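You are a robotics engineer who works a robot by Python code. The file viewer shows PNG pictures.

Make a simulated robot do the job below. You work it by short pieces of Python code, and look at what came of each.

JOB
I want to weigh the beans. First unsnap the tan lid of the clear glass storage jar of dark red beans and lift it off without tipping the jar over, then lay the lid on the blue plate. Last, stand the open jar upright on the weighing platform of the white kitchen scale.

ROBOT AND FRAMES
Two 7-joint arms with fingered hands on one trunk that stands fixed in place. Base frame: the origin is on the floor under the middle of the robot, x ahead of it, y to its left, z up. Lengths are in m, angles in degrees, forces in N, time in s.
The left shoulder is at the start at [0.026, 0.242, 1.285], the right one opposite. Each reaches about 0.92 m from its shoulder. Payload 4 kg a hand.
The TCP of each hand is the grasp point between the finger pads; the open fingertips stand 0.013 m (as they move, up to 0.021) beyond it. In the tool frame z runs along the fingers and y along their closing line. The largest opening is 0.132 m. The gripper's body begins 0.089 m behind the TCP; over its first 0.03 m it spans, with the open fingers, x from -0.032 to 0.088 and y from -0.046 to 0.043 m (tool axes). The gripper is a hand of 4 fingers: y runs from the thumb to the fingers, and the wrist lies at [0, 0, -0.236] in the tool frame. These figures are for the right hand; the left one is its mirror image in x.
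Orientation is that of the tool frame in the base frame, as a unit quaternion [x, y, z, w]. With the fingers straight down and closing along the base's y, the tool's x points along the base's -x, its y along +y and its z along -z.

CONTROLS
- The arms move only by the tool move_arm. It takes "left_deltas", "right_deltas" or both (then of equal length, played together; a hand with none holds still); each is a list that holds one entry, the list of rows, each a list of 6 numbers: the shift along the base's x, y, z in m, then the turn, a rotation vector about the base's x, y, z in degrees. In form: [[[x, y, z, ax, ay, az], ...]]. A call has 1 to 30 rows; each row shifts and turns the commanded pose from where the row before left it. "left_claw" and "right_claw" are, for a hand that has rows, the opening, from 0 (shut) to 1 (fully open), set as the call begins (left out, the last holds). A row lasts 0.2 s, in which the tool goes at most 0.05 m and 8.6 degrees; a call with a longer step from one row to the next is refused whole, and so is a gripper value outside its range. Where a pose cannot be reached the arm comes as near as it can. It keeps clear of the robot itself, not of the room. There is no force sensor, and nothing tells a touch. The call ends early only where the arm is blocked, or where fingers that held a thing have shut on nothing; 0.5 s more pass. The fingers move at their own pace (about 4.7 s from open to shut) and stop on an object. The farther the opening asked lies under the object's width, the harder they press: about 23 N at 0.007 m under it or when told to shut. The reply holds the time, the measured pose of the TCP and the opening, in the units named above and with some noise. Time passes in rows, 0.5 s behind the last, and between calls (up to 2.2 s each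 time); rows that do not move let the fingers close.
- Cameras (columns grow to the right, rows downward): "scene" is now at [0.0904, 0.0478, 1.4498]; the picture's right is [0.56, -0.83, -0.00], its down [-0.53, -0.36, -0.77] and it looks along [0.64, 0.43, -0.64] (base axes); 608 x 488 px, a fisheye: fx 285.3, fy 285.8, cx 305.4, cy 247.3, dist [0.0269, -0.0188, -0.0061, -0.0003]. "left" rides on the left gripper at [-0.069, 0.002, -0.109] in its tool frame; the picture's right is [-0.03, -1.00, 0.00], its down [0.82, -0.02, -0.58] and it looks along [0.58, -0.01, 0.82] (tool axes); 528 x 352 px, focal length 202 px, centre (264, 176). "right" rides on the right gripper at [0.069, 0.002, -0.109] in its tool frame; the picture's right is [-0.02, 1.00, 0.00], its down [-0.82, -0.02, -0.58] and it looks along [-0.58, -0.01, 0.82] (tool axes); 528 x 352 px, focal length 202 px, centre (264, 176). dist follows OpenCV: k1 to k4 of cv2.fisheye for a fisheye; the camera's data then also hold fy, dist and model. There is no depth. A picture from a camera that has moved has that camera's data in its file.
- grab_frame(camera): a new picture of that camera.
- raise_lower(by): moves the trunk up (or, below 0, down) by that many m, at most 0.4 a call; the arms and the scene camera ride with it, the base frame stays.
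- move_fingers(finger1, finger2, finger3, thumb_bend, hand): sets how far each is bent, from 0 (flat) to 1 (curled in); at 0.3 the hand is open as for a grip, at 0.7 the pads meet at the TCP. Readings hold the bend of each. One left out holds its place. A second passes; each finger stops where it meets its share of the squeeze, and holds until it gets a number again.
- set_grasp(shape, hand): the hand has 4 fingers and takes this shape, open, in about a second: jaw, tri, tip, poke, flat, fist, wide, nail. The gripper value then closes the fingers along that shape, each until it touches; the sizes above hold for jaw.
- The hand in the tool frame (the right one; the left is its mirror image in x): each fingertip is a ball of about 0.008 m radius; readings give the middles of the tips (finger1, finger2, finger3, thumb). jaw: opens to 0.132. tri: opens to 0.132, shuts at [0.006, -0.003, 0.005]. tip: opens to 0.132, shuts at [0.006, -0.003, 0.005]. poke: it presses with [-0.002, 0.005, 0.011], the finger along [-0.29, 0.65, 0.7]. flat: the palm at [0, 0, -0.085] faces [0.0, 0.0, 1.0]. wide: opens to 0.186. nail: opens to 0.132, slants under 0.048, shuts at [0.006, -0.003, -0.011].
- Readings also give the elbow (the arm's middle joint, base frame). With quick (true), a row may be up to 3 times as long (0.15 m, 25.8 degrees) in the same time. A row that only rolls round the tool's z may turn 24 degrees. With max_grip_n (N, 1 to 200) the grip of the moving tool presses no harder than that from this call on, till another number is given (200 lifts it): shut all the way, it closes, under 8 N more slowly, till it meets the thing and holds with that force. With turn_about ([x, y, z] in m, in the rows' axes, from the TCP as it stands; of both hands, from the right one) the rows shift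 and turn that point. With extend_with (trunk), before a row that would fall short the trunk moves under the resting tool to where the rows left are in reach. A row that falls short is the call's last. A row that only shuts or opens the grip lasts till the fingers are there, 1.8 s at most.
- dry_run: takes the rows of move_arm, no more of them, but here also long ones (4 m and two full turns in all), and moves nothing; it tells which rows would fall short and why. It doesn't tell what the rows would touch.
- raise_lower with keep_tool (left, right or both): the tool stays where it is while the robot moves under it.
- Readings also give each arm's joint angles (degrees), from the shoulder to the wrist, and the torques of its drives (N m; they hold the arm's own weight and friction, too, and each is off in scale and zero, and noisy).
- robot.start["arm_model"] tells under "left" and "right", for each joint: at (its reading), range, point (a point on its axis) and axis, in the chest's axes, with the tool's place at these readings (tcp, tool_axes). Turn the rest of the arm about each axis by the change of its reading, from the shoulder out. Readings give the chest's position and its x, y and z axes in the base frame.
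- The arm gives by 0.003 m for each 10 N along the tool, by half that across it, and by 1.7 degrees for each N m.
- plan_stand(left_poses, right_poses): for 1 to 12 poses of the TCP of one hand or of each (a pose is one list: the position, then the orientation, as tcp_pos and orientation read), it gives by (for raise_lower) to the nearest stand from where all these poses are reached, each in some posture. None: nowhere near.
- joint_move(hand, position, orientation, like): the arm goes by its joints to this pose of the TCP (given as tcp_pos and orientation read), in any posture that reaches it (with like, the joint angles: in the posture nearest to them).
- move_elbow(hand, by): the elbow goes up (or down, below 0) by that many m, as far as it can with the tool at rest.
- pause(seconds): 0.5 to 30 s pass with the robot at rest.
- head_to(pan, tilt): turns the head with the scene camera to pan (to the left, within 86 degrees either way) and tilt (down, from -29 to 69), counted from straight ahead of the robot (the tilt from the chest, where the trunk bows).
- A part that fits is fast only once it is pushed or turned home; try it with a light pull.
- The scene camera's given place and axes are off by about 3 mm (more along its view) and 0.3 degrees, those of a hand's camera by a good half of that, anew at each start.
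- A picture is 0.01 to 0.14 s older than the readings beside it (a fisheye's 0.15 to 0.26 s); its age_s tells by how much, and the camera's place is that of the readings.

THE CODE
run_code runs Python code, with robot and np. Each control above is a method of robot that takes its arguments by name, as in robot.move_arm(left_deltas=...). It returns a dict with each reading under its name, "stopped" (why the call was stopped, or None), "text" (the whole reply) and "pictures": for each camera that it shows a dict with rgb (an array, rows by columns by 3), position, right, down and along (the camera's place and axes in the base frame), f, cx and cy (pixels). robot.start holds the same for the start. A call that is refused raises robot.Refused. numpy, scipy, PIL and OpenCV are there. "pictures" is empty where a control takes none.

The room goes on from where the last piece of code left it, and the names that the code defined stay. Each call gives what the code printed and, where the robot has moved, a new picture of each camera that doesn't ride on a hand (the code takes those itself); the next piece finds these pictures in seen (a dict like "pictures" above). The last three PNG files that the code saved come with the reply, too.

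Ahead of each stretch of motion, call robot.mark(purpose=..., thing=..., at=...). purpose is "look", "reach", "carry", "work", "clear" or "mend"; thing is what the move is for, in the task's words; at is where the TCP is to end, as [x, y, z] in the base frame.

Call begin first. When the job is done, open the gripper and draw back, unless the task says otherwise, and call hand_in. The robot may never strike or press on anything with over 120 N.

Request:
begin()

```text
The code runs in /workdir/runs/start0.
time_s: 0.0
left_tcp_pos: [0.3992, 0.5448, 1.2658]
left_orientation: [0.0, 1.0, 0.001, 0.0]
left_finger_gap: 0.1317
left_shape: jaw
left_bend: [0.3, 0.3, 0.3, 0.3]
left_fingertips: [[-0.0179, 0.0734, 0.0052], [0.0182, 0.0739, 0.0057], [0.0176, -0.0737, 0.0046], [-0.0184, -0.0739, 0.0057]]
left_joint angles: [-5.9, 116.5, 16.7, 89.4, -63.6, 98.0, -83.1]
left_joint torques: [9.09, 16.41, 7.38, -3.99, 0.0, 0.07, 0.2]
left_elbow: [0.0766, 0.5541, 1.4466]
right_tcp_pos: [0.3985, 0.0269, 1.3063]
right_orientation: [0.0, 1.0, 0.0, -0.001]
right_finger_gap: 0.1318
right_shape: jaw
right_bend: [0.3, 0.3, 0.3, 0.3]
right_fingertips: [[0.0177, 0.0742, 0.0048], [-0.0178, 0.0747, 0.0051], [-0.0171, -0.074, 0.0049], [0.0184, -0.074, 0.0052]]
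right_joint angles: [107.8, 8.1, -66.2, 89.6, 107.8, -115.2, -1.0]
right_joint torques: [19.88, 2.99, 6.31, -0.02, -0.09, -0.38, 0.0]
right_elbow: [0.3654, -0.2621, 1.3945]
trunk travel left (down, up): [-0.511, 0.245]
chest position: [0.0076, 0.0009, 1.2829]
chest axes: [[0.9997, 0.0, -0.0251], [0.0, 1.0, -0.0001], [0.0251, 0.0001, 0.9997]]
head pan, tilt: [34.1, 39.9]
at 0 s; pictures: scene
```

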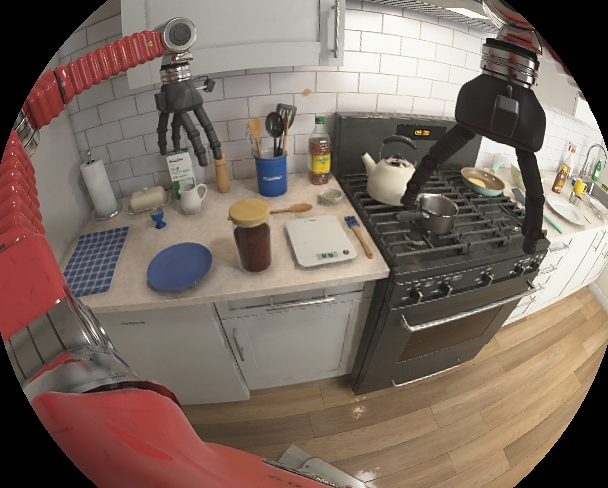

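```python
import numpy as np, cv2
from PIL import Image
print(robot.start.keys())
for k,v in robot.start.items():
    if k not in ('pictures','text'): print(k,v)
P={}
for c in ['scene','left','right']:
    r=robot.grab_frame(camera=c)
    p=r['pictures'][c]; P[c]=p
    print(c,{k:v for k,v in p.items() if k!='rgb'})
def sv(p,name,crop=None,s=2):
    im=Image.fromarray(p['rgb'] if isinstance(p,dict) else p)
    if crop: im=im.crop(crop)
    im=im.resize((int(im.width*s),int(im.height*s)),Image.BICUBIC); im.save(name)
sv(P['scene'],'s.png',(130,150,400,320),5)
sv(P['left'],'l.png'); sv(P['right'],'r.png')
```

```text
dict_keys(['stopped', 'text', 'time_s', 'left_tcp_pos', 'left_orientation', 'left_finger_gap', 'left_shape', 'left_bend', 'left_fingertips', 'left_joint angles', 'left_joint torques', 'left_elbow', 'right_tcp_pos', 'right_orientation', 'right_finger_gap', 'right_shape', 'right_bend', 'right_fingertips', 'right_joint angles', 'right_joint torques', 'right_elbow', 'trunk travel left (down, up)', 'chest position', 'chest axes', 'head pan, tilt', 'pictures', 'arm_model'])
stopped None
time_s 0.0
left_tcp_pos [0.3992, 0.5448, 1.2658]
left_orientation [0.0, 1.0, 0.001, 0.0]
left_finger_gap 0.1317
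left_shape jaw
left_bend [0.3, 0.3, 0.3, 0.3]
left_fingertips [[-0.0179, 0.0734, 0.0052], [0.0182, 0.0739, 0.0057], [0.0176, -0.0737, 0.0046], [-0.0184, -0.0739, 0.0057]]
left_joint angles [-5.9, 116.5, 16.7, 89.4, -63.6, 98.0, -83.1]
left_joint torques [9.09, 16.41, 7.38, -3.99, 0.0, 0.07, 0.2]
left_elbow [0.0766, 0.5541, 1.4466]
right_tcp_pos [0.3985, 0.0269, 1.3063]
right_orientation [0.0, 1.0, 0.0, -0.001]
right_finger_gap 0.1318
right_shape jaw
right_bend [0.3, 0.3, 0.3, 0.3]
right_fingertips [[0.0177, 0.0742, 0.0048], [-0.0178, 0.0747, 0.0051], [-0.0171, -0.074, 0.0049], [0.0184, -0.074, 0.0052]]
right_joint angles [107.8, 8.1, -66.2, 89.6, 107.8, -115.2, -1.0]
right_joint torques [19.88, 2.99, 6.31, -0.02, -0.09, -0.38, 0.0]
right_elbow [0.3654, -0.2621, 1.3945]
trunk travel left (down, up) [-0.511, 0.245]
chest position [0.0076, 0.0009, 1.2829]
chest axes [[0.9997, 0.0, -0.0251], [0.0, 1.0, -0.0001], [0.0251, 0.0001, 0.9997]]
head pan, tilt [34.1, 39.9]
arm_model {'left': {'at': [-5.85, 116.48, 16.67, 89.42, -63.56, 97.95, -83.1], 'range': [[-66.0, 170.0], [-23.0, 147.0], [-147.0, 147.0], [2.0, 144.0], [-164.0, 164.0], [-115.0, 115.0], [-172.0, 172.0]], 'point': [[0.019, 0.1703, 0.0015], [0.019, 0.2423, 0.0015], [0.0238, 0.3373, 0.0486], [0.0652, 0.5548, 0.1633], [0.1686, 0.5701, 0.1939], [0.386, 0.5437, 0.2301], [0.3874, 0.5437, 0.1751]], 'axis': [[0.0, -1.0, -0.0001], [0.9949, 0.0, -0.1013], [-0.0452, -0.895, -0.4437], [0.1986, 0.4272, -0.8821], [-0.9794, 0.1189, -0.1629], [0.12, 0.9928, 0.0031], [-0.0251, -0.0001, 0.9997]], 'slides': [False, False, False, False, False, False, False], 'tcp': [0.3919, 0.5437, -0.0062], 'tool_axes': [[-0.9997, -0.0001, -0.0251], [-0.0001, 1.0, 0.0001], [0.0251, 0.0001, -0.9997]]}, 'right': {'at': [107.75, 8.11, -66.16, 89.64, 107.8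, -115.2, -1.04], 'range': [[-66.0, 170.0], [-23.0, 147.0], [-147.0, 147.0], [2.0, 144.0], [-164.0, 164.0], [-115.0, 115.0], [-172.0, 172.0]], 'point': [[0.0191, -0.1705, 0.0015], [0.0191, -0.2425, 0.0015], [0.119, -0.2574, 0.0336], [0.3523, -0.2645, 0.1215], [0.382, -0.1745, 0.1753], [0.3831, 0.0263, 0.2699], [0.3845, 0.0263, 0.2149]], 'axis': [[0.0, -1.0, -0.0001], [0.3056, 0.0001, -0.9522], [0.9426, -0.1412, 0.3025], [-0.3338, -0.4002, 0.8535], [0.0053, 0.9046, 0.4262], [0.9995, -0.0175, 0.0246], [0.0246, 0.0002, -0.9997]], 'slides': [False, False, False, False, False, False, False], 'tcp': [0.389, 0.0263, 0.0336], 'tool_axes': [[-0.9997, -0.0007, -0.0246], [-0.0007, 1.0, 0.0002], [0.0246, 0.0002, -0.9997]]}}
scene {'position': array([0.0904, 0.0478, 1.4498]), 'right': array([ 5.606e-01, -8.281e-01, -3.000e-04]), 'down': array([-0.5314, -0.3595, -0.767 ]), 'along': array([ 0.635 ,  0.4302, -0.6416]), 'f': 285.3, 'cx': 305.4, 'cy': 247.3, 'fy': 285.8, 'dist': array([ 0.0269, -0.0188, -0.0061, -0.0003]), 'model': 'fisheye', 'age_s': 0.19}
left {'position': array([0.4678, 0.5453, 1.3751]), 'right': array([ 2.480e-02, -9.997e-01, -2.000e-04]), 'down': array([-0.8158, -0.0203,  0.5779]), 'along': array([-0.5777, -0.0141, -0.8161]), 'f': 202.0, 'cx': 264.0, 'cy': 176.0, 'age_s': 0.041}
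right {'position': array([0.3293, 0.0297, 1.4157]), 'right': array([ 2.460e-02,  9.997e-01, -3.000e-04]), 'down': array([ 0.8166, -0.02  ,  0.5768]), 'along': array([ 0.5766, -0.0144, -0.8168]), 'f': 202.0, 'cx': 264.0, 'cy': 176.0, 'age_s': 0.027}
at 0 s; pictures: s.png, l.png, r.png
```

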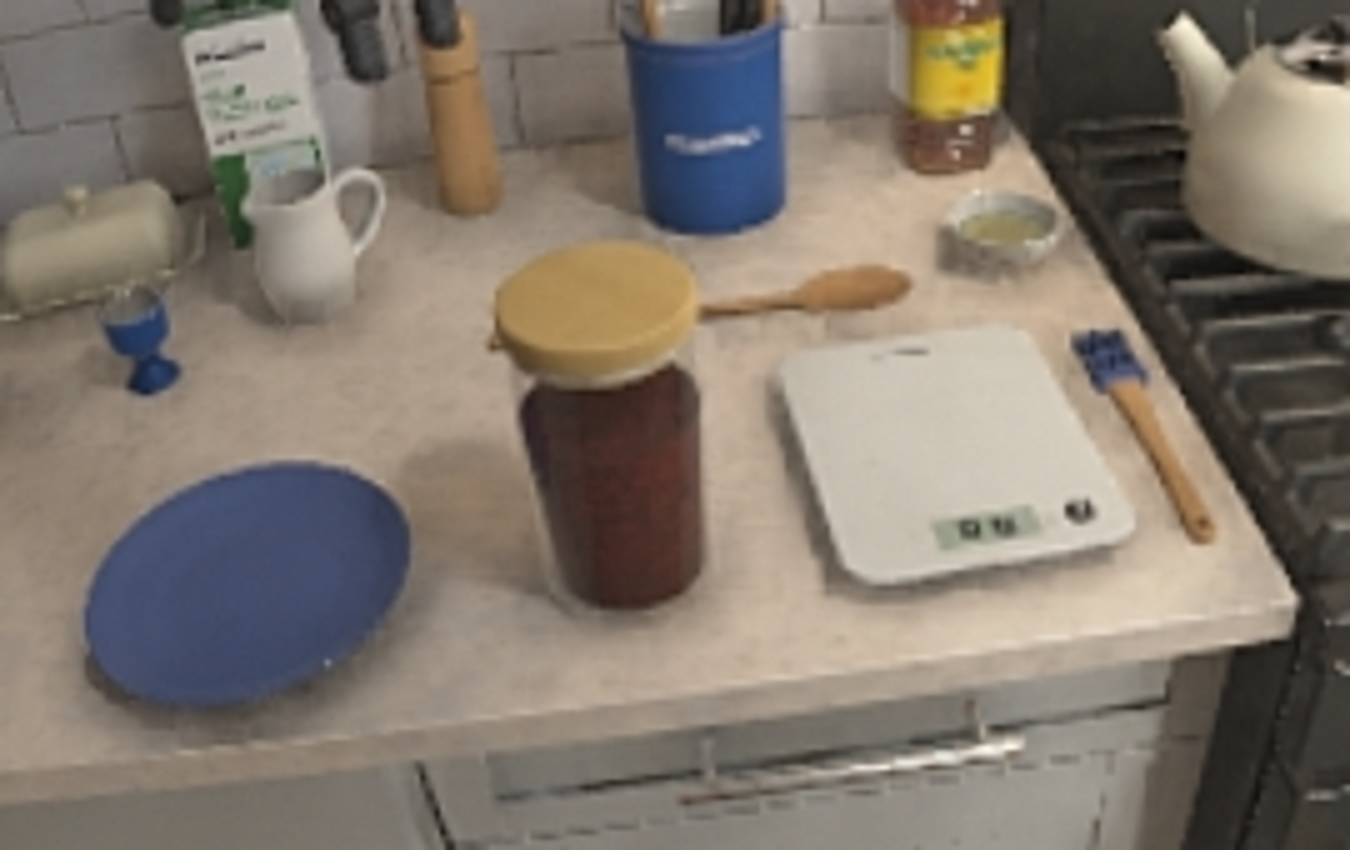

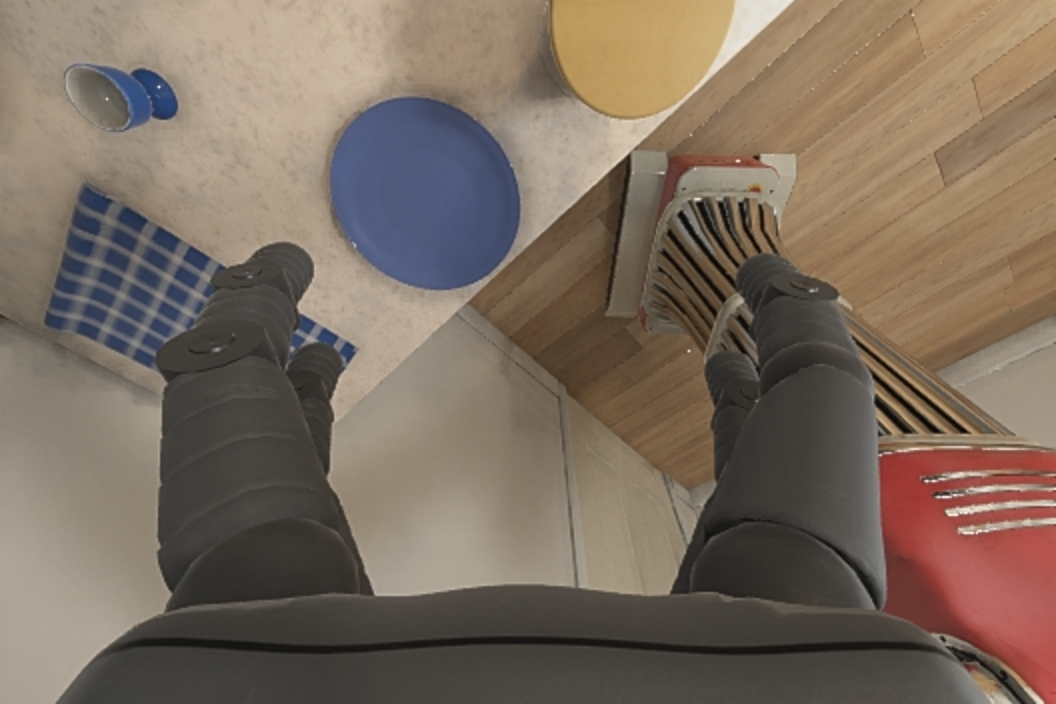

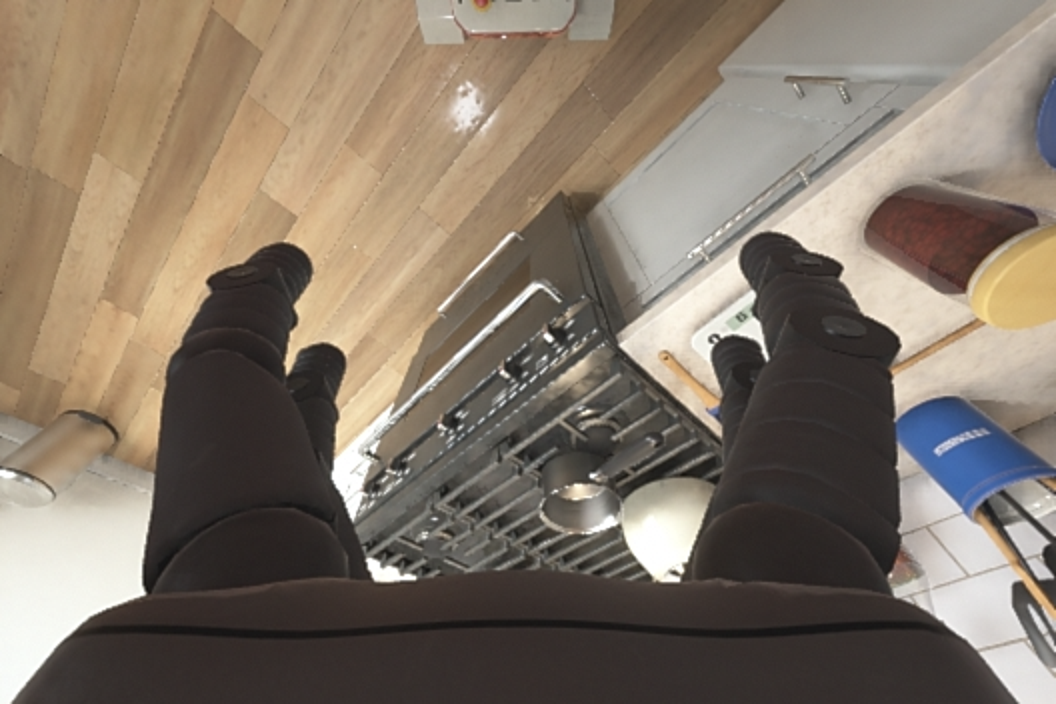

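```python
def avg(c,n=8):
    L=[];ps=[]
    for i in range(n):
        p=robot.grab_frame(camera=c)['pictures'][c]; L.append(p['rgb'].astype(float)); ps.append(p)
    q=dict(p); q['rgb']=np.clip(np.mean(L,0),0,255).astype(np.uint8)
    for k in ['position','right','down','along']: q[k]=np.mean([x[k] for x in ps],0)
    return q
for c in P: P[c]=avg(c)
sv(P['scene'],'s.png',(210,185,300,285),10)
sv(P['left'],'l.png',(150,0,400,160),5); sv(P['right'],'r.png',(408,70,528,190),8)
```

```text
at 0 s; pictures: s.png, l.png, r.png
```

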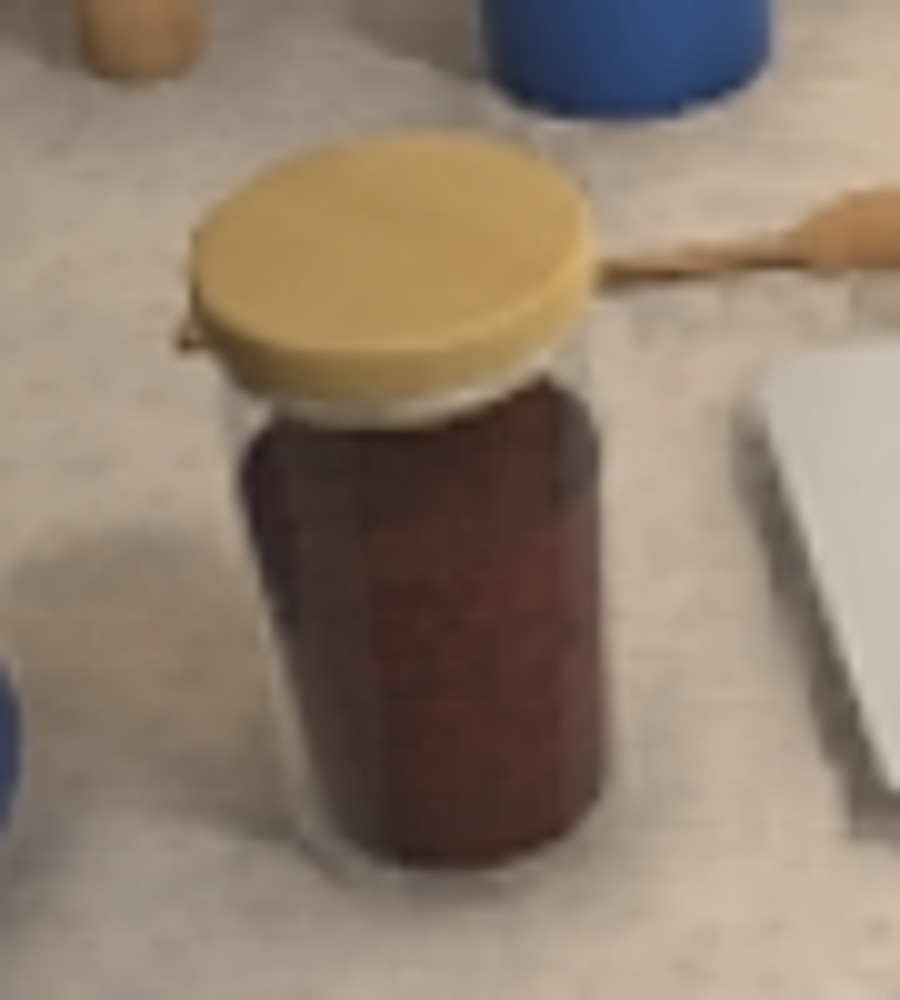

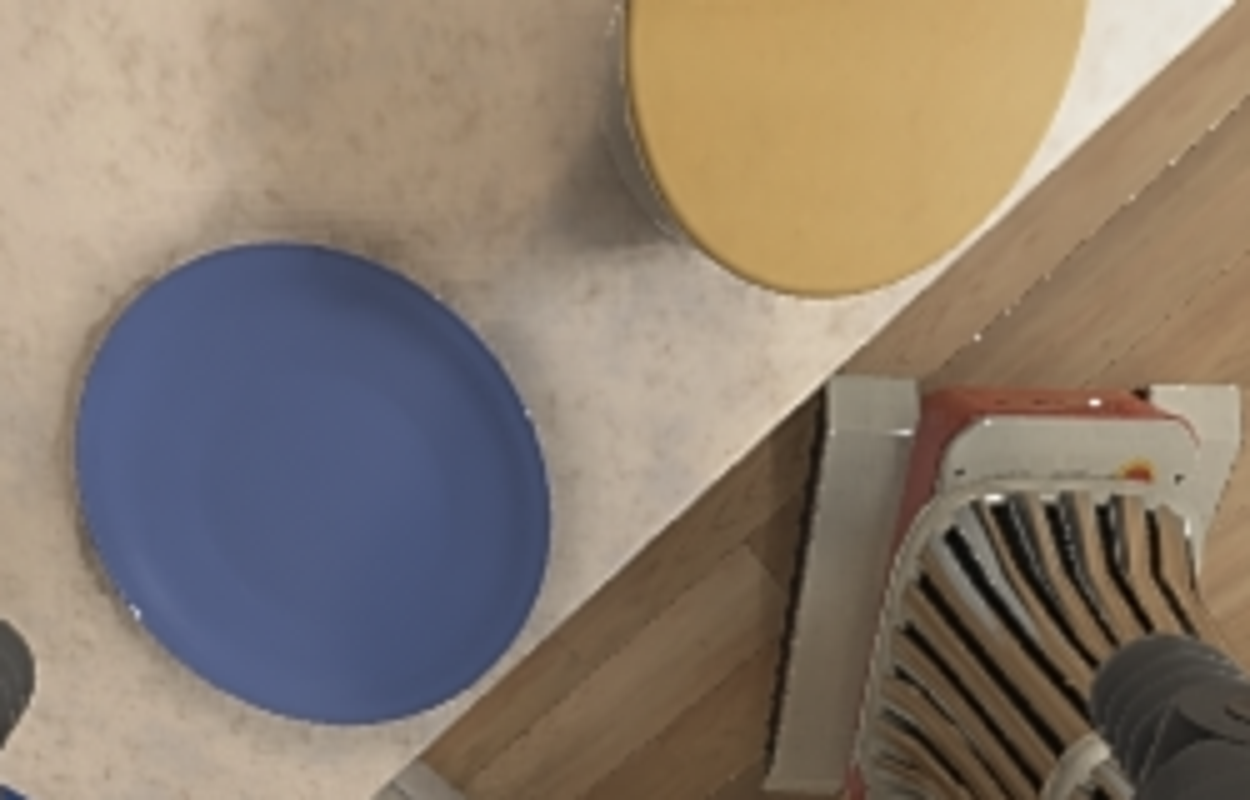

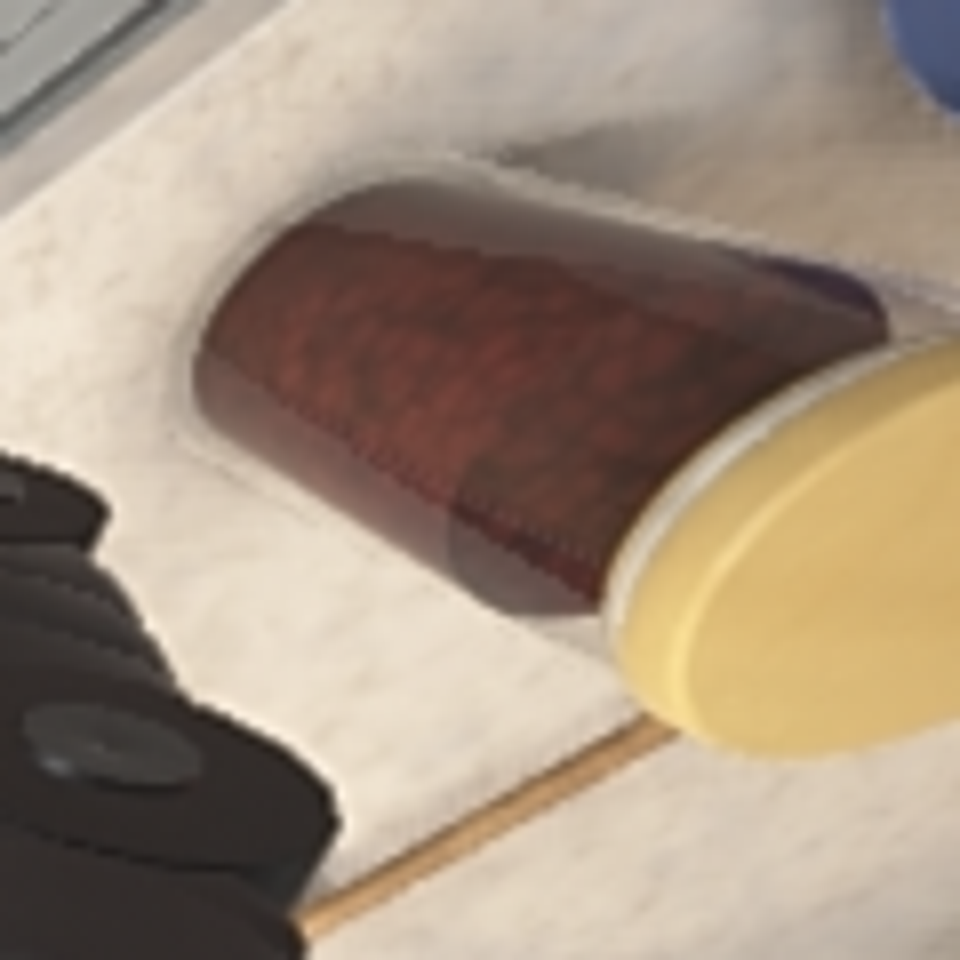

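```python
from scipy.optimize import least_squares
from scipy.spatial.transform import Rotation as Rot
np.set_printoptions(precision=4,suppress=True)
def ray(p,u,v):
    if p.get('model')=='fisheye':
        x=(u-p['cx'])/p['f']; y=(v-p['cy'])/p['fy']; td=np.hypot(x,y); k=p['dist']; t=td
        for i in range(30): t=td/(1+k[0]*t**2+k[1]*t**4+k[2]*t**6+k[3]*t**8)
        d=np.array([x/td*np.sin(t),y/td*np.sin(t),np.cos(t)])
    else: d=np.array([(u-p['cx'])/p['f'],(v-p['cy'])/p['f'],1])
    d=d[0]*p['right']+d[1]*p['down']+d[2]*p['along']; return d/np.linalg.norm(d)
def proj(p,X):
    X=np.atleast_2d(X)-p['position']; x=X@p['right']; y=X@p['down']; z=X@p['along']
    if p.get('model')=='fisheye':
        r=np.hypot(x,y); t=np.arctan2(r,z); k=p['dist']; td=t*(1+k[0]*t**2+k[1]*t**4+k[2]*t**6+k[3]*t**8)
        return np.c_[p['cx']+p['f']*td*x/r,p['cy']+p['fy']*td*y/r]
    return np.c_[p['cx']+p['f']*x/z,p['cy']+p['f']*y/z]
def onz(p,u,v,z):
    d=ray(p,u,v); return p['position']+d*(z-p['position'][2])/d[2]
def un(pts,crop,s): return [((u+.5)/s-.5+crop[0],(v+.5)/s-.5+crop[1]) for u,v in pts]
def fitc(obs,x0):
    def f(q): return [np.linalg.norm(onz(p,u,v,q[2])[:2]-q[:2])-q[3] for p,pts in obs for u,v in pts]
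    r=least_squares(f,x0); return r.x,r.fun
S,L,R=P['scene'],P['left'],P['right']
lidobs=[(S,un([(192,270),(215,215),(300,155),(420,132),(520,150),(580,205),(555,280),(460,335),(350,350),(250,335)],(210,185),10)),
(L,un([(630,10),(640,130),(700,240),(820,297),(940,255),(1030,165),(1085,30)],(150,0),5)),
(R,un([(680,660),(720,550),(820,450),(930,385),(720,735),(800,757),(940,725)],(408,70),8))]
print(fitc(lidobs,[.4,.4,1.1,.05]))
plobs=[(S,un([(85,620),(120,540),(200,482),(300,461),(380,490),(410,545),(380,620),(300,680),(200,705),(120,685)],(130,150),5)),
(L,un([(76,450),(115,325),(200,258),(290,243),(400,275),(500,365),(550,520),(500,660),(360,723),(220,685),(120,590)],(150,0),5)),
(R,un([(885,10),(905,70),(955,115)],(408,70),8))]
print(fitc(plobs,[.3,.6,.9,.08]))
for z in (.88,.9,.92):
  print(z,'edge',[onz(S,*q,z) for q in un([(0,770),(650,705),(1295,600)],(130,150),5)],[onz(L,*q,z) for q in un([(375,797),(830,375),(1230,5)],(150,0),5)],[onz(R,*q,z) for q in un([(5,222),(300,2)],(408,70),8)+[(309,171.5)]])
sv(S,'s.png',(270,200,400,290),9); sv(R,'r.png',(290,120,400,220),9)
```

```text
(array([0.4923, 0.4846, 1.0894, 0.0493]), array([-0.0002, -0.0012,  0.0006,  0.0004, -0.0017, -0.0031, -0.0023,
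       -0.0004, -0.0005,  0.0006, -0.0002, -0.0006, -0.001 , -0.0002,
       -0.0006,  0.0005,  0.0007, -0.0004,  0.0017,  0.0022,  0.0011,
       -0.0002,  0.002 ,  0.0027]))
(array([0.3432, 0.6514, 0.9295, 0.0993]), array([-0.0007, -0.0007,  0.0014,  0.0014, -0.0026, -0.0013, -0.0005,
       -0.0002,  0.0004,  0.0003,  0.0009, -0.    , -0.0004, -0.0005,
       -0.0006, -0.0002,  0.0003,  0.0012, -0.0002, -0.0012,  0.0001,
        0.0011,  0.0014,  0.0009]))
0.88 edge [array([0.1705, 0.7029, 0.88  ]), array([0.4369, 0.4303, 0.88  ]), array([0.7066, 0.1716, 0.88  ])] [array([0.1736, 0.6499, 0.88  ]), array([0.3954, 0.4293, 0.88  ]), array([0.523, 0.302, 0.88 ])] [array([0.4713, 0.3933, 0.88  ]), array([0.4103, 0.4563, 0.88  ]), array([0.6934, 0.1645, 0.88  ])]
0.9 edge [array([0.1676, 0.6799, 0.9   ]), array([0.4248, 0.4169, 0.9   ]), array([0.685 , 0.1673, 0.9   ])] [array([0.1855, 0.6456, 0.9   ]), array([0.3983, 0.4339, 0.9   ]), array([0.5207, 0.3118, 0.9   ])] [array([0.466 , 0.3797, 0.9   ]), array([0.4073, 0.4404, 0.9   ]), array([0.6798, 0.1594, 0.9   ])]
0.92 edge [array([0.1648, 0.6569, 0.92  ]), array([0.4126, 0.4035, 0.92  ]), array([0.6634, 0.1629, 0.92  ])] [array([0.1973, 0.6414, 0.92  ]), array([0.4012, 0.4386, 0.92  ]), array([0.5185, 0.3216, 0.92  ])] [array([0.4607, 0.3661, 0.92  ]), array([0.4042, 0.4245, 0.92  ]), array([0.6662, 0.1544, 0.92  ])]
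at 0 s; pictures: s.png, r.png
```

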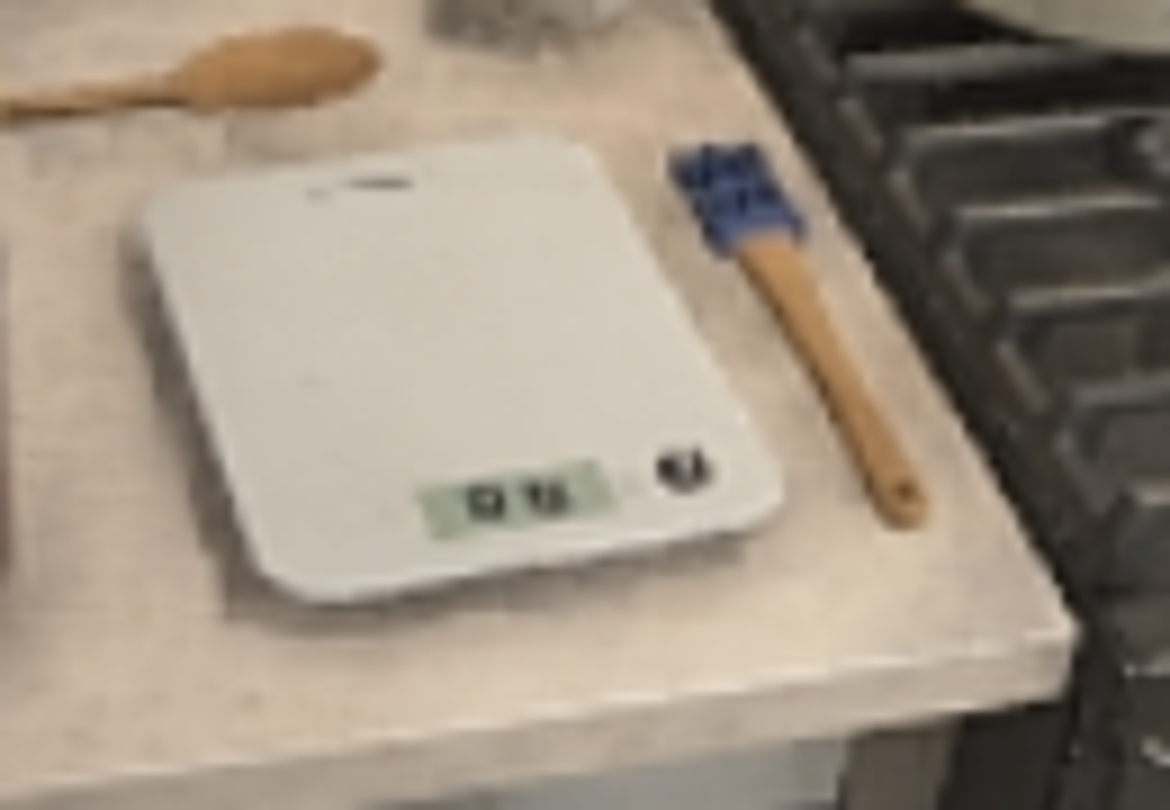

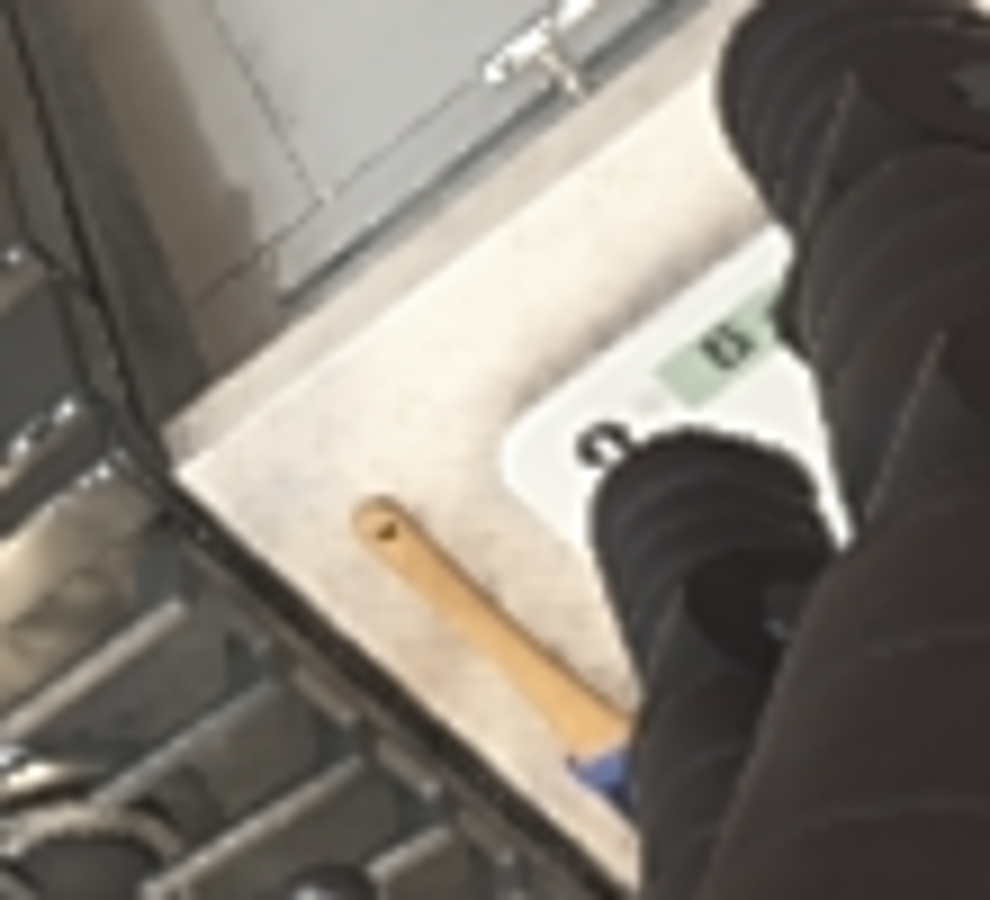

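```python
from PIL import ImageDraw
def circ(c,z,r,n=60):
    t=np.linspace(0,2*np.pi,n); return np.c_[c[0]+r*np.cos(t),c[1]+r*np.sin(t),np.full(n,z)]
def ov(p,name,crop,s,curves):
    im=Image.fromarray(p['rgb']).crop(crop); im=im.resize((im.width*s,im.height*s),Image.BICUBIC); d=ImageDraw.Draw(im)
    for X,col in zip(curves,['red','lime','cyan','yellow','magenta','white','blue']*3):
        for u,v in proj(p,X):
            u=(u-crop[0]+.5)*s-.5; v=(v-crop[1]+.5)*s-.5; d.ellipse([u-1.5,v-1.5,u+1.5,v+1.5],fill=col)
    im.save(name)
def tri(obs):
    A=np.zeros((3,3));b=np.zeros(3)
    for p,(u,v) in obs:
        d=ray(p,u,v); M=np.eye(3)-np.outer(d,d); A+=M; b+=M@p['position']
    X=np.linalg.solve(A,b); return X,[proj(p,X)[0]-uv for p,uv in obs]
J=np.array([.4923,.4846])
cs=[circ(J,1.0894,.0493),circ(J,1.073,.0493),circ(J,.91,.048)]
ov(S,'s.png',(210,185,300,285),10,cs); ov(R,'r.png',(408,70,528,190),8,cs);ov(L,'l.png',(250,0,400,100),7,cs)
for a,b in [((683,468),(606,446)),((548,497),(727,346)),((1075,632),(178,470)),((905,490),(386,530))]:
    print(tri([(S,un([a],(270,200),9)[0]),(R,un([b],(290,120),9)[0])]))
for z in (.925,.93):
  C=[onz(S,*q,z) for q in un([(125,188),(578,130),(803,512),(280,607)],(270,200),9)]
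  print(C,np.mean(C,0),[np.linalg.norm(C[i]-C[i-1]) for i in range(4)])
  print('disp',[onz(S,*q,z) for q in un([(418,486),(595,460),(683,468),(365,187)],(270,200),9)])
```

```text
(array([0.6616, 0.2955, 0.9204]), [array([0.3422, 0.4487]), array([0.5849, 0.2051])])
(array([0.6236, 0.3233, 0.9224]), [array([0.3246, 0.453 ]), array([0.6023, 0.2037])])
(array([0.678 , 0.1621, 0.9053]), [array([0.7472, 0.6329]), array([0.919 , 0.2037])])
(array([0.6978, 0.2324, 0.9152]), [array([0.5248, 0.5661]), array([0.75  , 0.2388])])
[array([0.6822, 0.5348, 0.925 ]), array([0.8073, 0.4183, 0.925 ]), array([0.6604, 0.254 , 0.925 ]), array([0.5354, 0.3645, 0.925 ])] [0.6713 0.3929 0.925 ] [np.float64(0.22477128169373328), np.float64(0.17094530722275483), np.float64(0.22037676471047868), np.float64(0.1667822174128799)]
disp [array([0.6039, 0.3599, 0.925 ]), array([0.6456, 0.3202, 0.925 ]), array([0.6578, 0.2952, 0.925 ]), array([0.731 , 0.4633, 0.925 ])]
[array([0.6765, 0.5301, 0.93  ]), array([0.8005, 0.4148, 0.93  ]), array([0.655 , 0.2521, 0.93  ]), array([0.5312, 0.3615, 0.93  ])] [0.6658 0.3896 0.93  ] [np.float64(0.22262978701296224), np.float64(0.16931663623168441), np.float64(0.21827713852230723), np.float64(0.1651932100061262)]
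disp [array([0.599 , 0.3569, 0.93  ]), array([0.6403, 0.3176, 0.93  ]), array([0.6524, 0.2928, 0.93  ]), array([0.7249, 0.4593, 0.93  ])]
at 0 s; pictures: s.png, r.png, l.png
```

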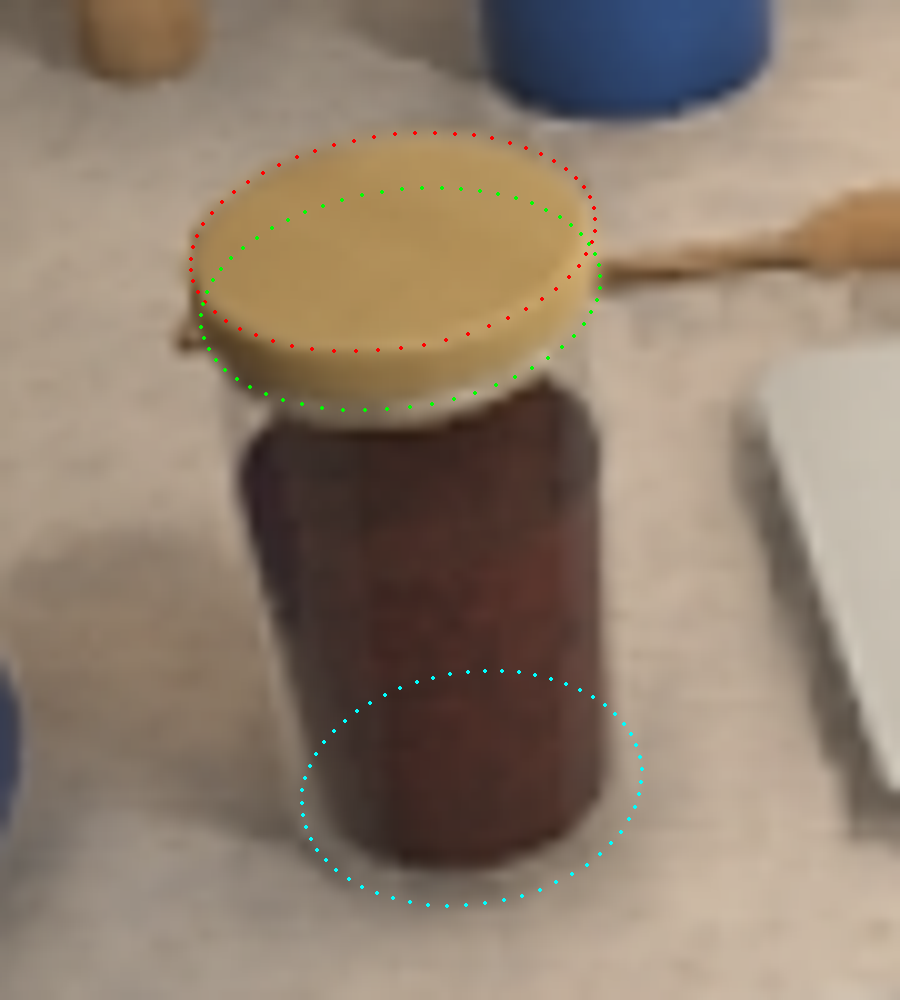

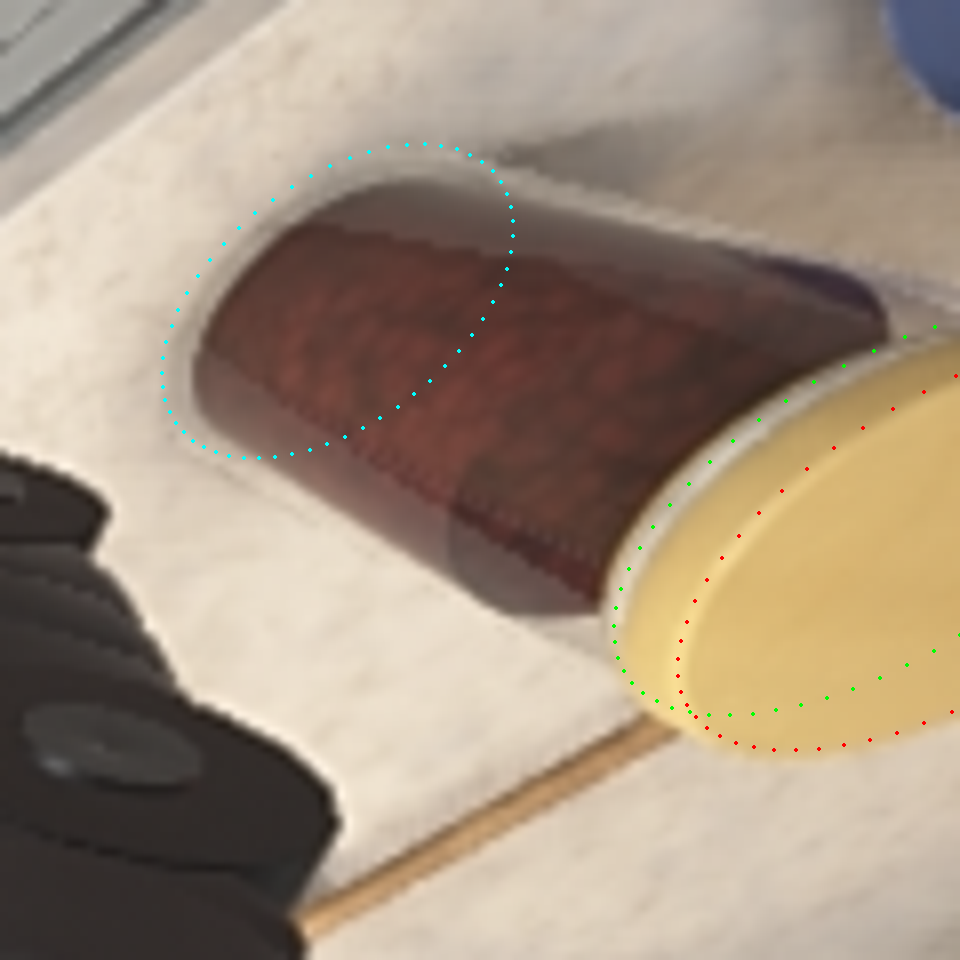

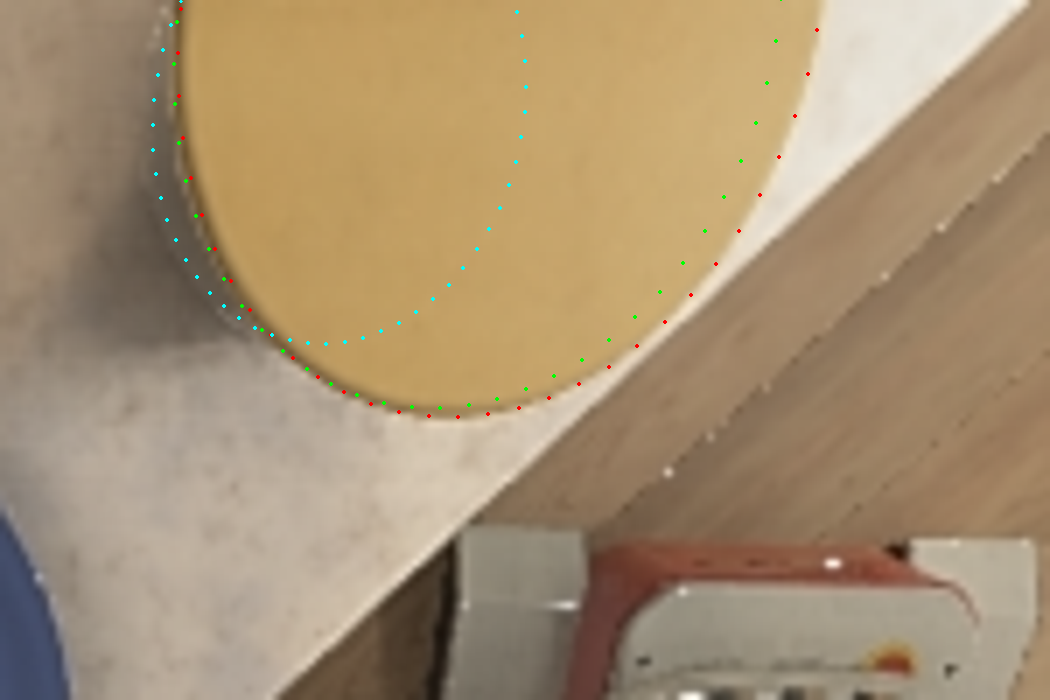

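```python
def side(az,pitch,up=1):
    a=np.radians(az);p=np.radians(pitch)
    z=np.array([np.cos(a)*np.cos(p),np.sin(a)*np.cos(p),-np.sin(p)]); y=up*np.array([np.sin(a),-np.cos(a),0]); x=np.cross(y,z)
    return Rot.from_matrix(np.c_[x,y,z])
def down(yaw): return Rot.from_euler('z',yaw,degrees=True)*Rot.from_quat([0,1,0,0])
def pose(p,r): return [float(v) for v in p]+[float(v) for v in r.as_quat()]
SC=np.array([.680,.402])
r=robot.plan_stand(right_poses=[pose([*J,.99],side(60,10))]); print(r)
for az in (50,60,70,80):
  for pi in (0,10,20):
    a=robot.plan_stand(right_poses=[pose([*J,.99],side(az,pi))])
    b=robot.plan_stand(right_poses=[pose([*SC,1.01],side(az-12,pi))])
    print(az,pi,a['text'].replace('\n',' ')[:100],'|',b['text'].replace('\n',' ')[:100])
```

```text
{'stopped': None, 'text': 'by: None', 'by': None, 'pictures': {}}
50 0 by: None | by: None
50 10 by: None | by: None
50 20 by: None | by: None
60 0 by: None | by: None
60 10 by: None | by: None
60 20 by: None | by: None
70 0 by: None | by: None
70 10 by: None | by: None
70 20 by: None | by: None
80 0 by: None | by: None
80 10 by: None | by: None
80 20 by: None | by: None
at 0 s; pictures: scene
```

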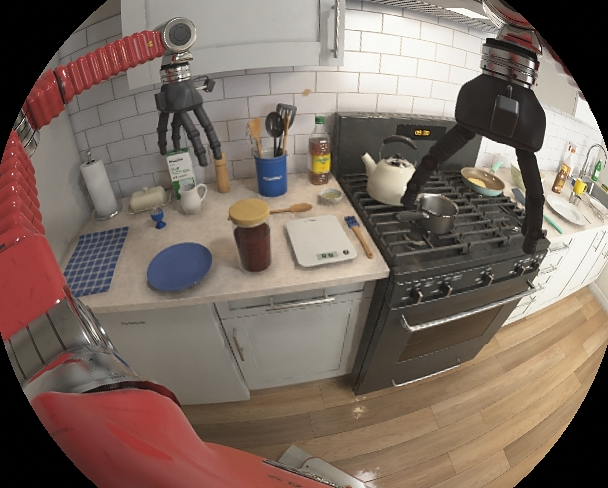

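```python
AM=robot.start['arm_model']
def fk(h,q,cp=None,ca=None,all=False):
    m=AM[h]; cp=np.array(robot.start['chest position'] if cp is None else cp); ca=np.array(robot.start['chest axes'] if ca is None else ca).T
    Rm=np.eye(3);t=np.zeros(3);pts=[]
    for i in range(7):
        p=np.array(m['point'][i]); pts.append(Rm@p+t)
        ax=np.array(m['axis'][i]);ax/=np.linalg.norm(ax)
        Ri=Rot.from_rotvec(ax*np.radians(q[i]-m['at'][i])).as_matrix()
        t=t+Rm@(p-Ri@p); Rm=Rm@Ri
    X=cp+ca@(Rm@np.array(m['tcp'])+t); O=ca@Rm@np.array(m['tool_axes']).T
    if all: return X,O,[cp+ca@p for p in pts]
    return X,O
def ik(h,p,r,q0,cp=None,ca=None,w=.3):
    lo,hi=np.array(AM[h]['range']).T
    def f(q):
        X,O=fk(h,q,cp,ca); return np.r_[X-p,w*(Rot.from_matrix(O)*r.inv()).as_rotvec(),1e-5*(q-q0)]
    s=least_squares(f,np.clip(q0,lo+.1,hi-.1),bounds=(lo,hi)); return s.x,np.linalg.norm(s.fun[:3]),np.degrees(np.linalg.norm(s.fun[3:6])/w)
qR=np.array(robot.start['right_joint angles']);qL=np.array(robot.start['left_joint angles'])
print(fk('right',qR,all=True))
for dz in (0,-.1,-.2):
  for az,pi in ((60,0),(60,20),(75,10)):
    print(dz,az,pi,ik('right',np.r_[J,1.0],side(az,pi),qR,cp=[.0076,0,1.283+dz]))
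def delta(p0,r0,p1,r1): return [float(v) for v in np.r_[np.array(p1)-p0,np.degrees((r1*r0.inv()).as_rotvec())]]
pR0=np.array(robot.start['right_tcp_pos']); rR0=Rot.from_quat(robot.start['right_orientation'])
pL0=np.array(robot.start['left_tcp_pos']); rL0=Rot.from_quat(robot.start['left_orientation'])
print(robot.dry_run(right_deltas=[[delta(pR0,rR0,[*J,1.03],side(60,20))]]))
for d in (0,.02,.04,.07,.1,.15):
  print(d,[robot.plan_stand(right_poses=[pose([*(J-d*np.array([.54,.84])),1.02],side(az,pi,up))])['by'] for az,pi,up in ((60,0,1),(60,20,1),(75,10,1),(60,10,-1))])
```

```text
(array([0.3975, 0.0272, 1.3069]), array([[-1.    ,  0.0006, -0.    ],
       [ 0.0006,  1.    , -0.0004],
       [ 0.    , -0.0004, -1.    ]]), [array([ 0.0267, -0.1696,  1.2839]), array([ 0.0267, -0.2416,  1.2839]), array([ 0.1274, -0.2565,  1.3136]), array([ 0.3628, -0.2635,  1.3958]), array([ 0.3938, -0.1735,  1.4488]), array([0.3974, 0.0273, 1.5432]), array([0.3974, 0.0273, 1.4882])])
0 60 0 (array([ 53.1645, -23.    , -89.9795,  51.3734, 116.9562,  17.9471,
        27.4398]), np.float64(0.050244653088664167), np.float64(2.109541783620574))
0 60 20 (array([ 61.3452, -23.    , -89.9657,  56.6089,   8.0173, -22.9727,
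       146.9647]), np.float64(0.04938626889759122), np.float64(2.2499605439167034))
0 75 10 (array([ 60.3941, -23.    , -89.9749,  47.4881, 133.4015,  -1.2599,
        16.7285]), np.float64(0.04333830836988502), np.float64(0.7201306598589232))
-0.1 60 0 (array([ 59.1944, -23.    , -82.9657,  60.0246, -27.6985, -19.3647,
       172.    ]), np.float64(0.03588603577638111), np.float64(2.008149706505273))
-0.1 60 20 (array([ 74.5455, -23.    , -89.9709,  62.5165,  21.2031, -28.8924,
       146.8226]), np.float64(0.04017755332884299), np.float64(2.4505372362722477))
-0.1 75 10 (array([ 71.7618, -23.    , -89.9193,  53.3483,  47.6145,  -5.7318,
       113.475 ]), np.float64(0.027376352943919224), np.float64(0.31426929715304774))
-0.2 60 0 (array([ 74.6601, -23.    , -85.8143,  64.7276, -11.2351, -25.3404,
       172.    ]), np.float64(0.028876805675226887), np.float64(1.6264179481702448))
-0.2 60 20 (array([ 89.8648, -23.    , -89.9721,  64.9592,  35.6942, -31.3245,
       147.7166]), np.float64(0.03753678513449056), np.float64(2.5717378107232847))
-0.2 75 10 (array([ 85.0687, -23.    , -89.9412,  56.7154,  54.5892,  -9.7432,
       119.6003]), np.float64(0.02059280081818547), np.float64(0.42390394670322534))
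{'stopped': None, 'text': "right hand would fall short: row 1 (row 1: the arm would meet the robot's body; short by 0.072 m and 17.0 degrees; no clear posture reaches the last pose from here; with extend_with the robot looks for a place from which the rows are in reach)\nright fingertips at the last pose, as now bent (base frame): [[0.56, 0.457, 1.046], [0.554, 0.446, 1.012], [0.426, 0.52, 1.012], [0.432, 0.531, 1.046]]", 'right hand would fall short': "row 1 (row 1: the arm would meet the robot's body; short by 0.072 m and 17.0 degrees; no clear posture reaches the last pose from here; with extend_with the robot looks for a place from which the rows are in reach)", 'right fingertips at the last pose, as now bent (base frame)': [[0.56, 0.457, 1.046], [0.554, 0.446, 1.012], [0.426, 0.52, 1.012], [0.432, 0.531, 1.046]], 'pictures': {}}
0 [None, None, None, None]
0.02 [None, None, None, None]
0.04 [None, None, -0.5, None]
0.07 [-0.4, -0.2, -0.3, -0.2]
0.1 [-0.1, -0.1, -0.2, -0.1]
0.15 [-0.1, 0.0, 0.0, 0.0]
at 0 s; pictures: scene
```

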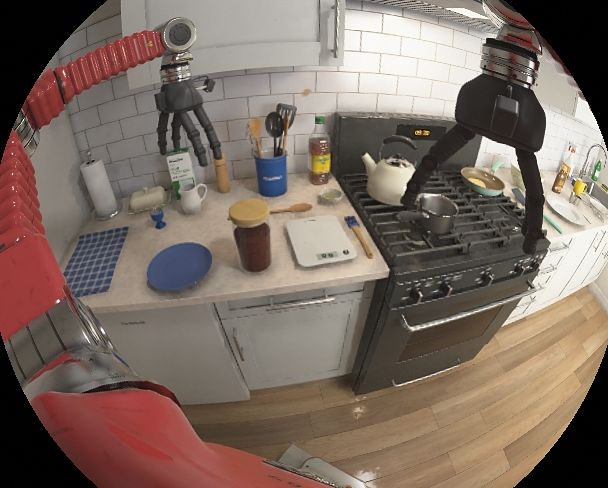

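```python
PL=np.array([.3432,.6514])
def ltilt(az,t): return Rot.from_euler('z',az,degrees=True)*Rot.from_euler('y',-t,degrees=True)*Rot.from_quat([0,1,0,0])
print(ltilt(20,30).as_matrix())
for yaw,t in ((25,30),(25,20),(25,0)):
    W=[(pL0,rL0),([*J,1.14],down(yaw)),([*J,1.093],down(yaw)),([*J,1.15],down(yaw)),([*PL,1.1],down(yaw)),([*PL,.95],down(yaw)),([*PL,1.1],ltilt(yaw,t/2)),([*J,1.13],ltilt(yaw,t)),([*J,1.045],ltilt(yaw,t)),([*J,1.09],ltilt(yaw,t)),([*SC,1.09],ltilt(yaw-10,t)),([*SC,1.06],ltilt(yaw-10,t))]
    rows=[delta(np.array(a[0]),a[1],b[0],b[1]) for a,b in zip(W,W[1:])]
    print(robot.dry_run(left_deltas=[rows])['text'])
    q=qL
    if t==30:
      for p,r in W:
        q,e,ea=ik('left',np.array(p),r,q); print(q.round(0),round(e,4),fk('left',q,all=True)[2][3])
sv(S,'s.png',None,2.2)
# wall base and cabinet
print([onz(S,*q,.908) for q in un([(560,148),(830,118),(400,170)],(130,150),5)])
for uv in [(338,70),(200,72)]:
    d=ray(S,*uv); print([ (z,onz(S,*uv,z)) for z in (1.36,1.38,1.4)])
```

```text
[[-0.8138 -0.342   0.4698]
 [-0.2962  0.9397  0.171 ]
 [-0.5     0.     -0.866 ]]
every row is in reach
left fingertips at the last pose, as now bent (base frame): [[0.678, 0.477, 1.066], [0.648, 0.469, 1.048], [0.686, 0.326, 1.048], [0.716, 0.334, 1.066]]
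[ -6. 116.  17.  90. -64.  98. -83.] 0.0 [0.0768 0.556  1.4439]
[-33. 127.  20.  88. -58.  74. -54.] 0.0 [0.1749 0.519  1.451 ]
[-37. 126.  20.  90. -60.  68. -53.] 0.0 [0.1845 0.5226 1.4356]
[-32. 127.  21.  87. -58.  75. -54.] 0.0 [0.1733 0.5179 1.4542]
[  2. 121. -28.  91. -57.  66. -78.] 0.0 [0.0519 0.5549 1.4518]
[-13. 107. -22.  90. -70.  55. -73.] 0.0 [0.0762 0.5852 1.3648]
[ 14. 126. -42. 105. -63.  46. -74.] 0.0 [0.0065 0.5419 1.4746]
[-16. 147. -13. 117. -82.  23. -23.] 0.0 [0.1421 0.4416 1.5546]
[ -26.  134.   -6.  117. -112.   29.   -0.] 0.0 [0.1673 0.4986 1.4862]
[-19. 136.  -8. 117. -99.  31. -11.] 0.0 [0.144  0.4906 1.5097]
[-51. 146.  23.  82. -73.  36. -40.] 0.0 [0.2808 0.4313 1.4452]
[-54. 147.  22.  82. -75.  32. -37.] 0.0 [0.2904 0.4278 1.4333]
every row is in reach
left fingertips at the last pose, as now bent (base frame): [[0.679, 0.477, 1.063], [0.646, 0.469, 1.05], [0.684, 0.326, 1.051], [0.717, 0.334, 1.063]]
left hand would fall short: row 10, 11 (row 10: joint 1, 2 at its end (1 is at the shoulder); short by 0.039 m and 2.0 degrees; another posture of the arm reaches the last pose; with extend_with the robot looks for a place from which the rows are in reach)
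left fingertips at the last pose, as now bent (base frame): [[0.678, 0.477, 1.056], [0.643, 0.468, 1.056], [0.681, 0.325, 1.056], [0.716, 0.334, 1.056]]
[array([0.8523, 0.8983, 0.908 ]), array([1.0247, 0.733 , 0.908 ]), array([0.7497, 0.996 , 0.908 ])]
[(1.36, array([1.1068, 0.588 , 1.36  ])), (1.38, array([0.8804, 0.4677, 1.38  ])), (1.4, array([0.6541, 0.3474, 1.4   ]))]
[(1.36, array([1.0055, 1.298 , 1.36  ])), (1.38, array([0.8017, 1.0196, 1.38  ])), (1.4, array([0.5979, 0.7411, 1.4   ]))]
at 0 s; pictures: scene, s.png
```

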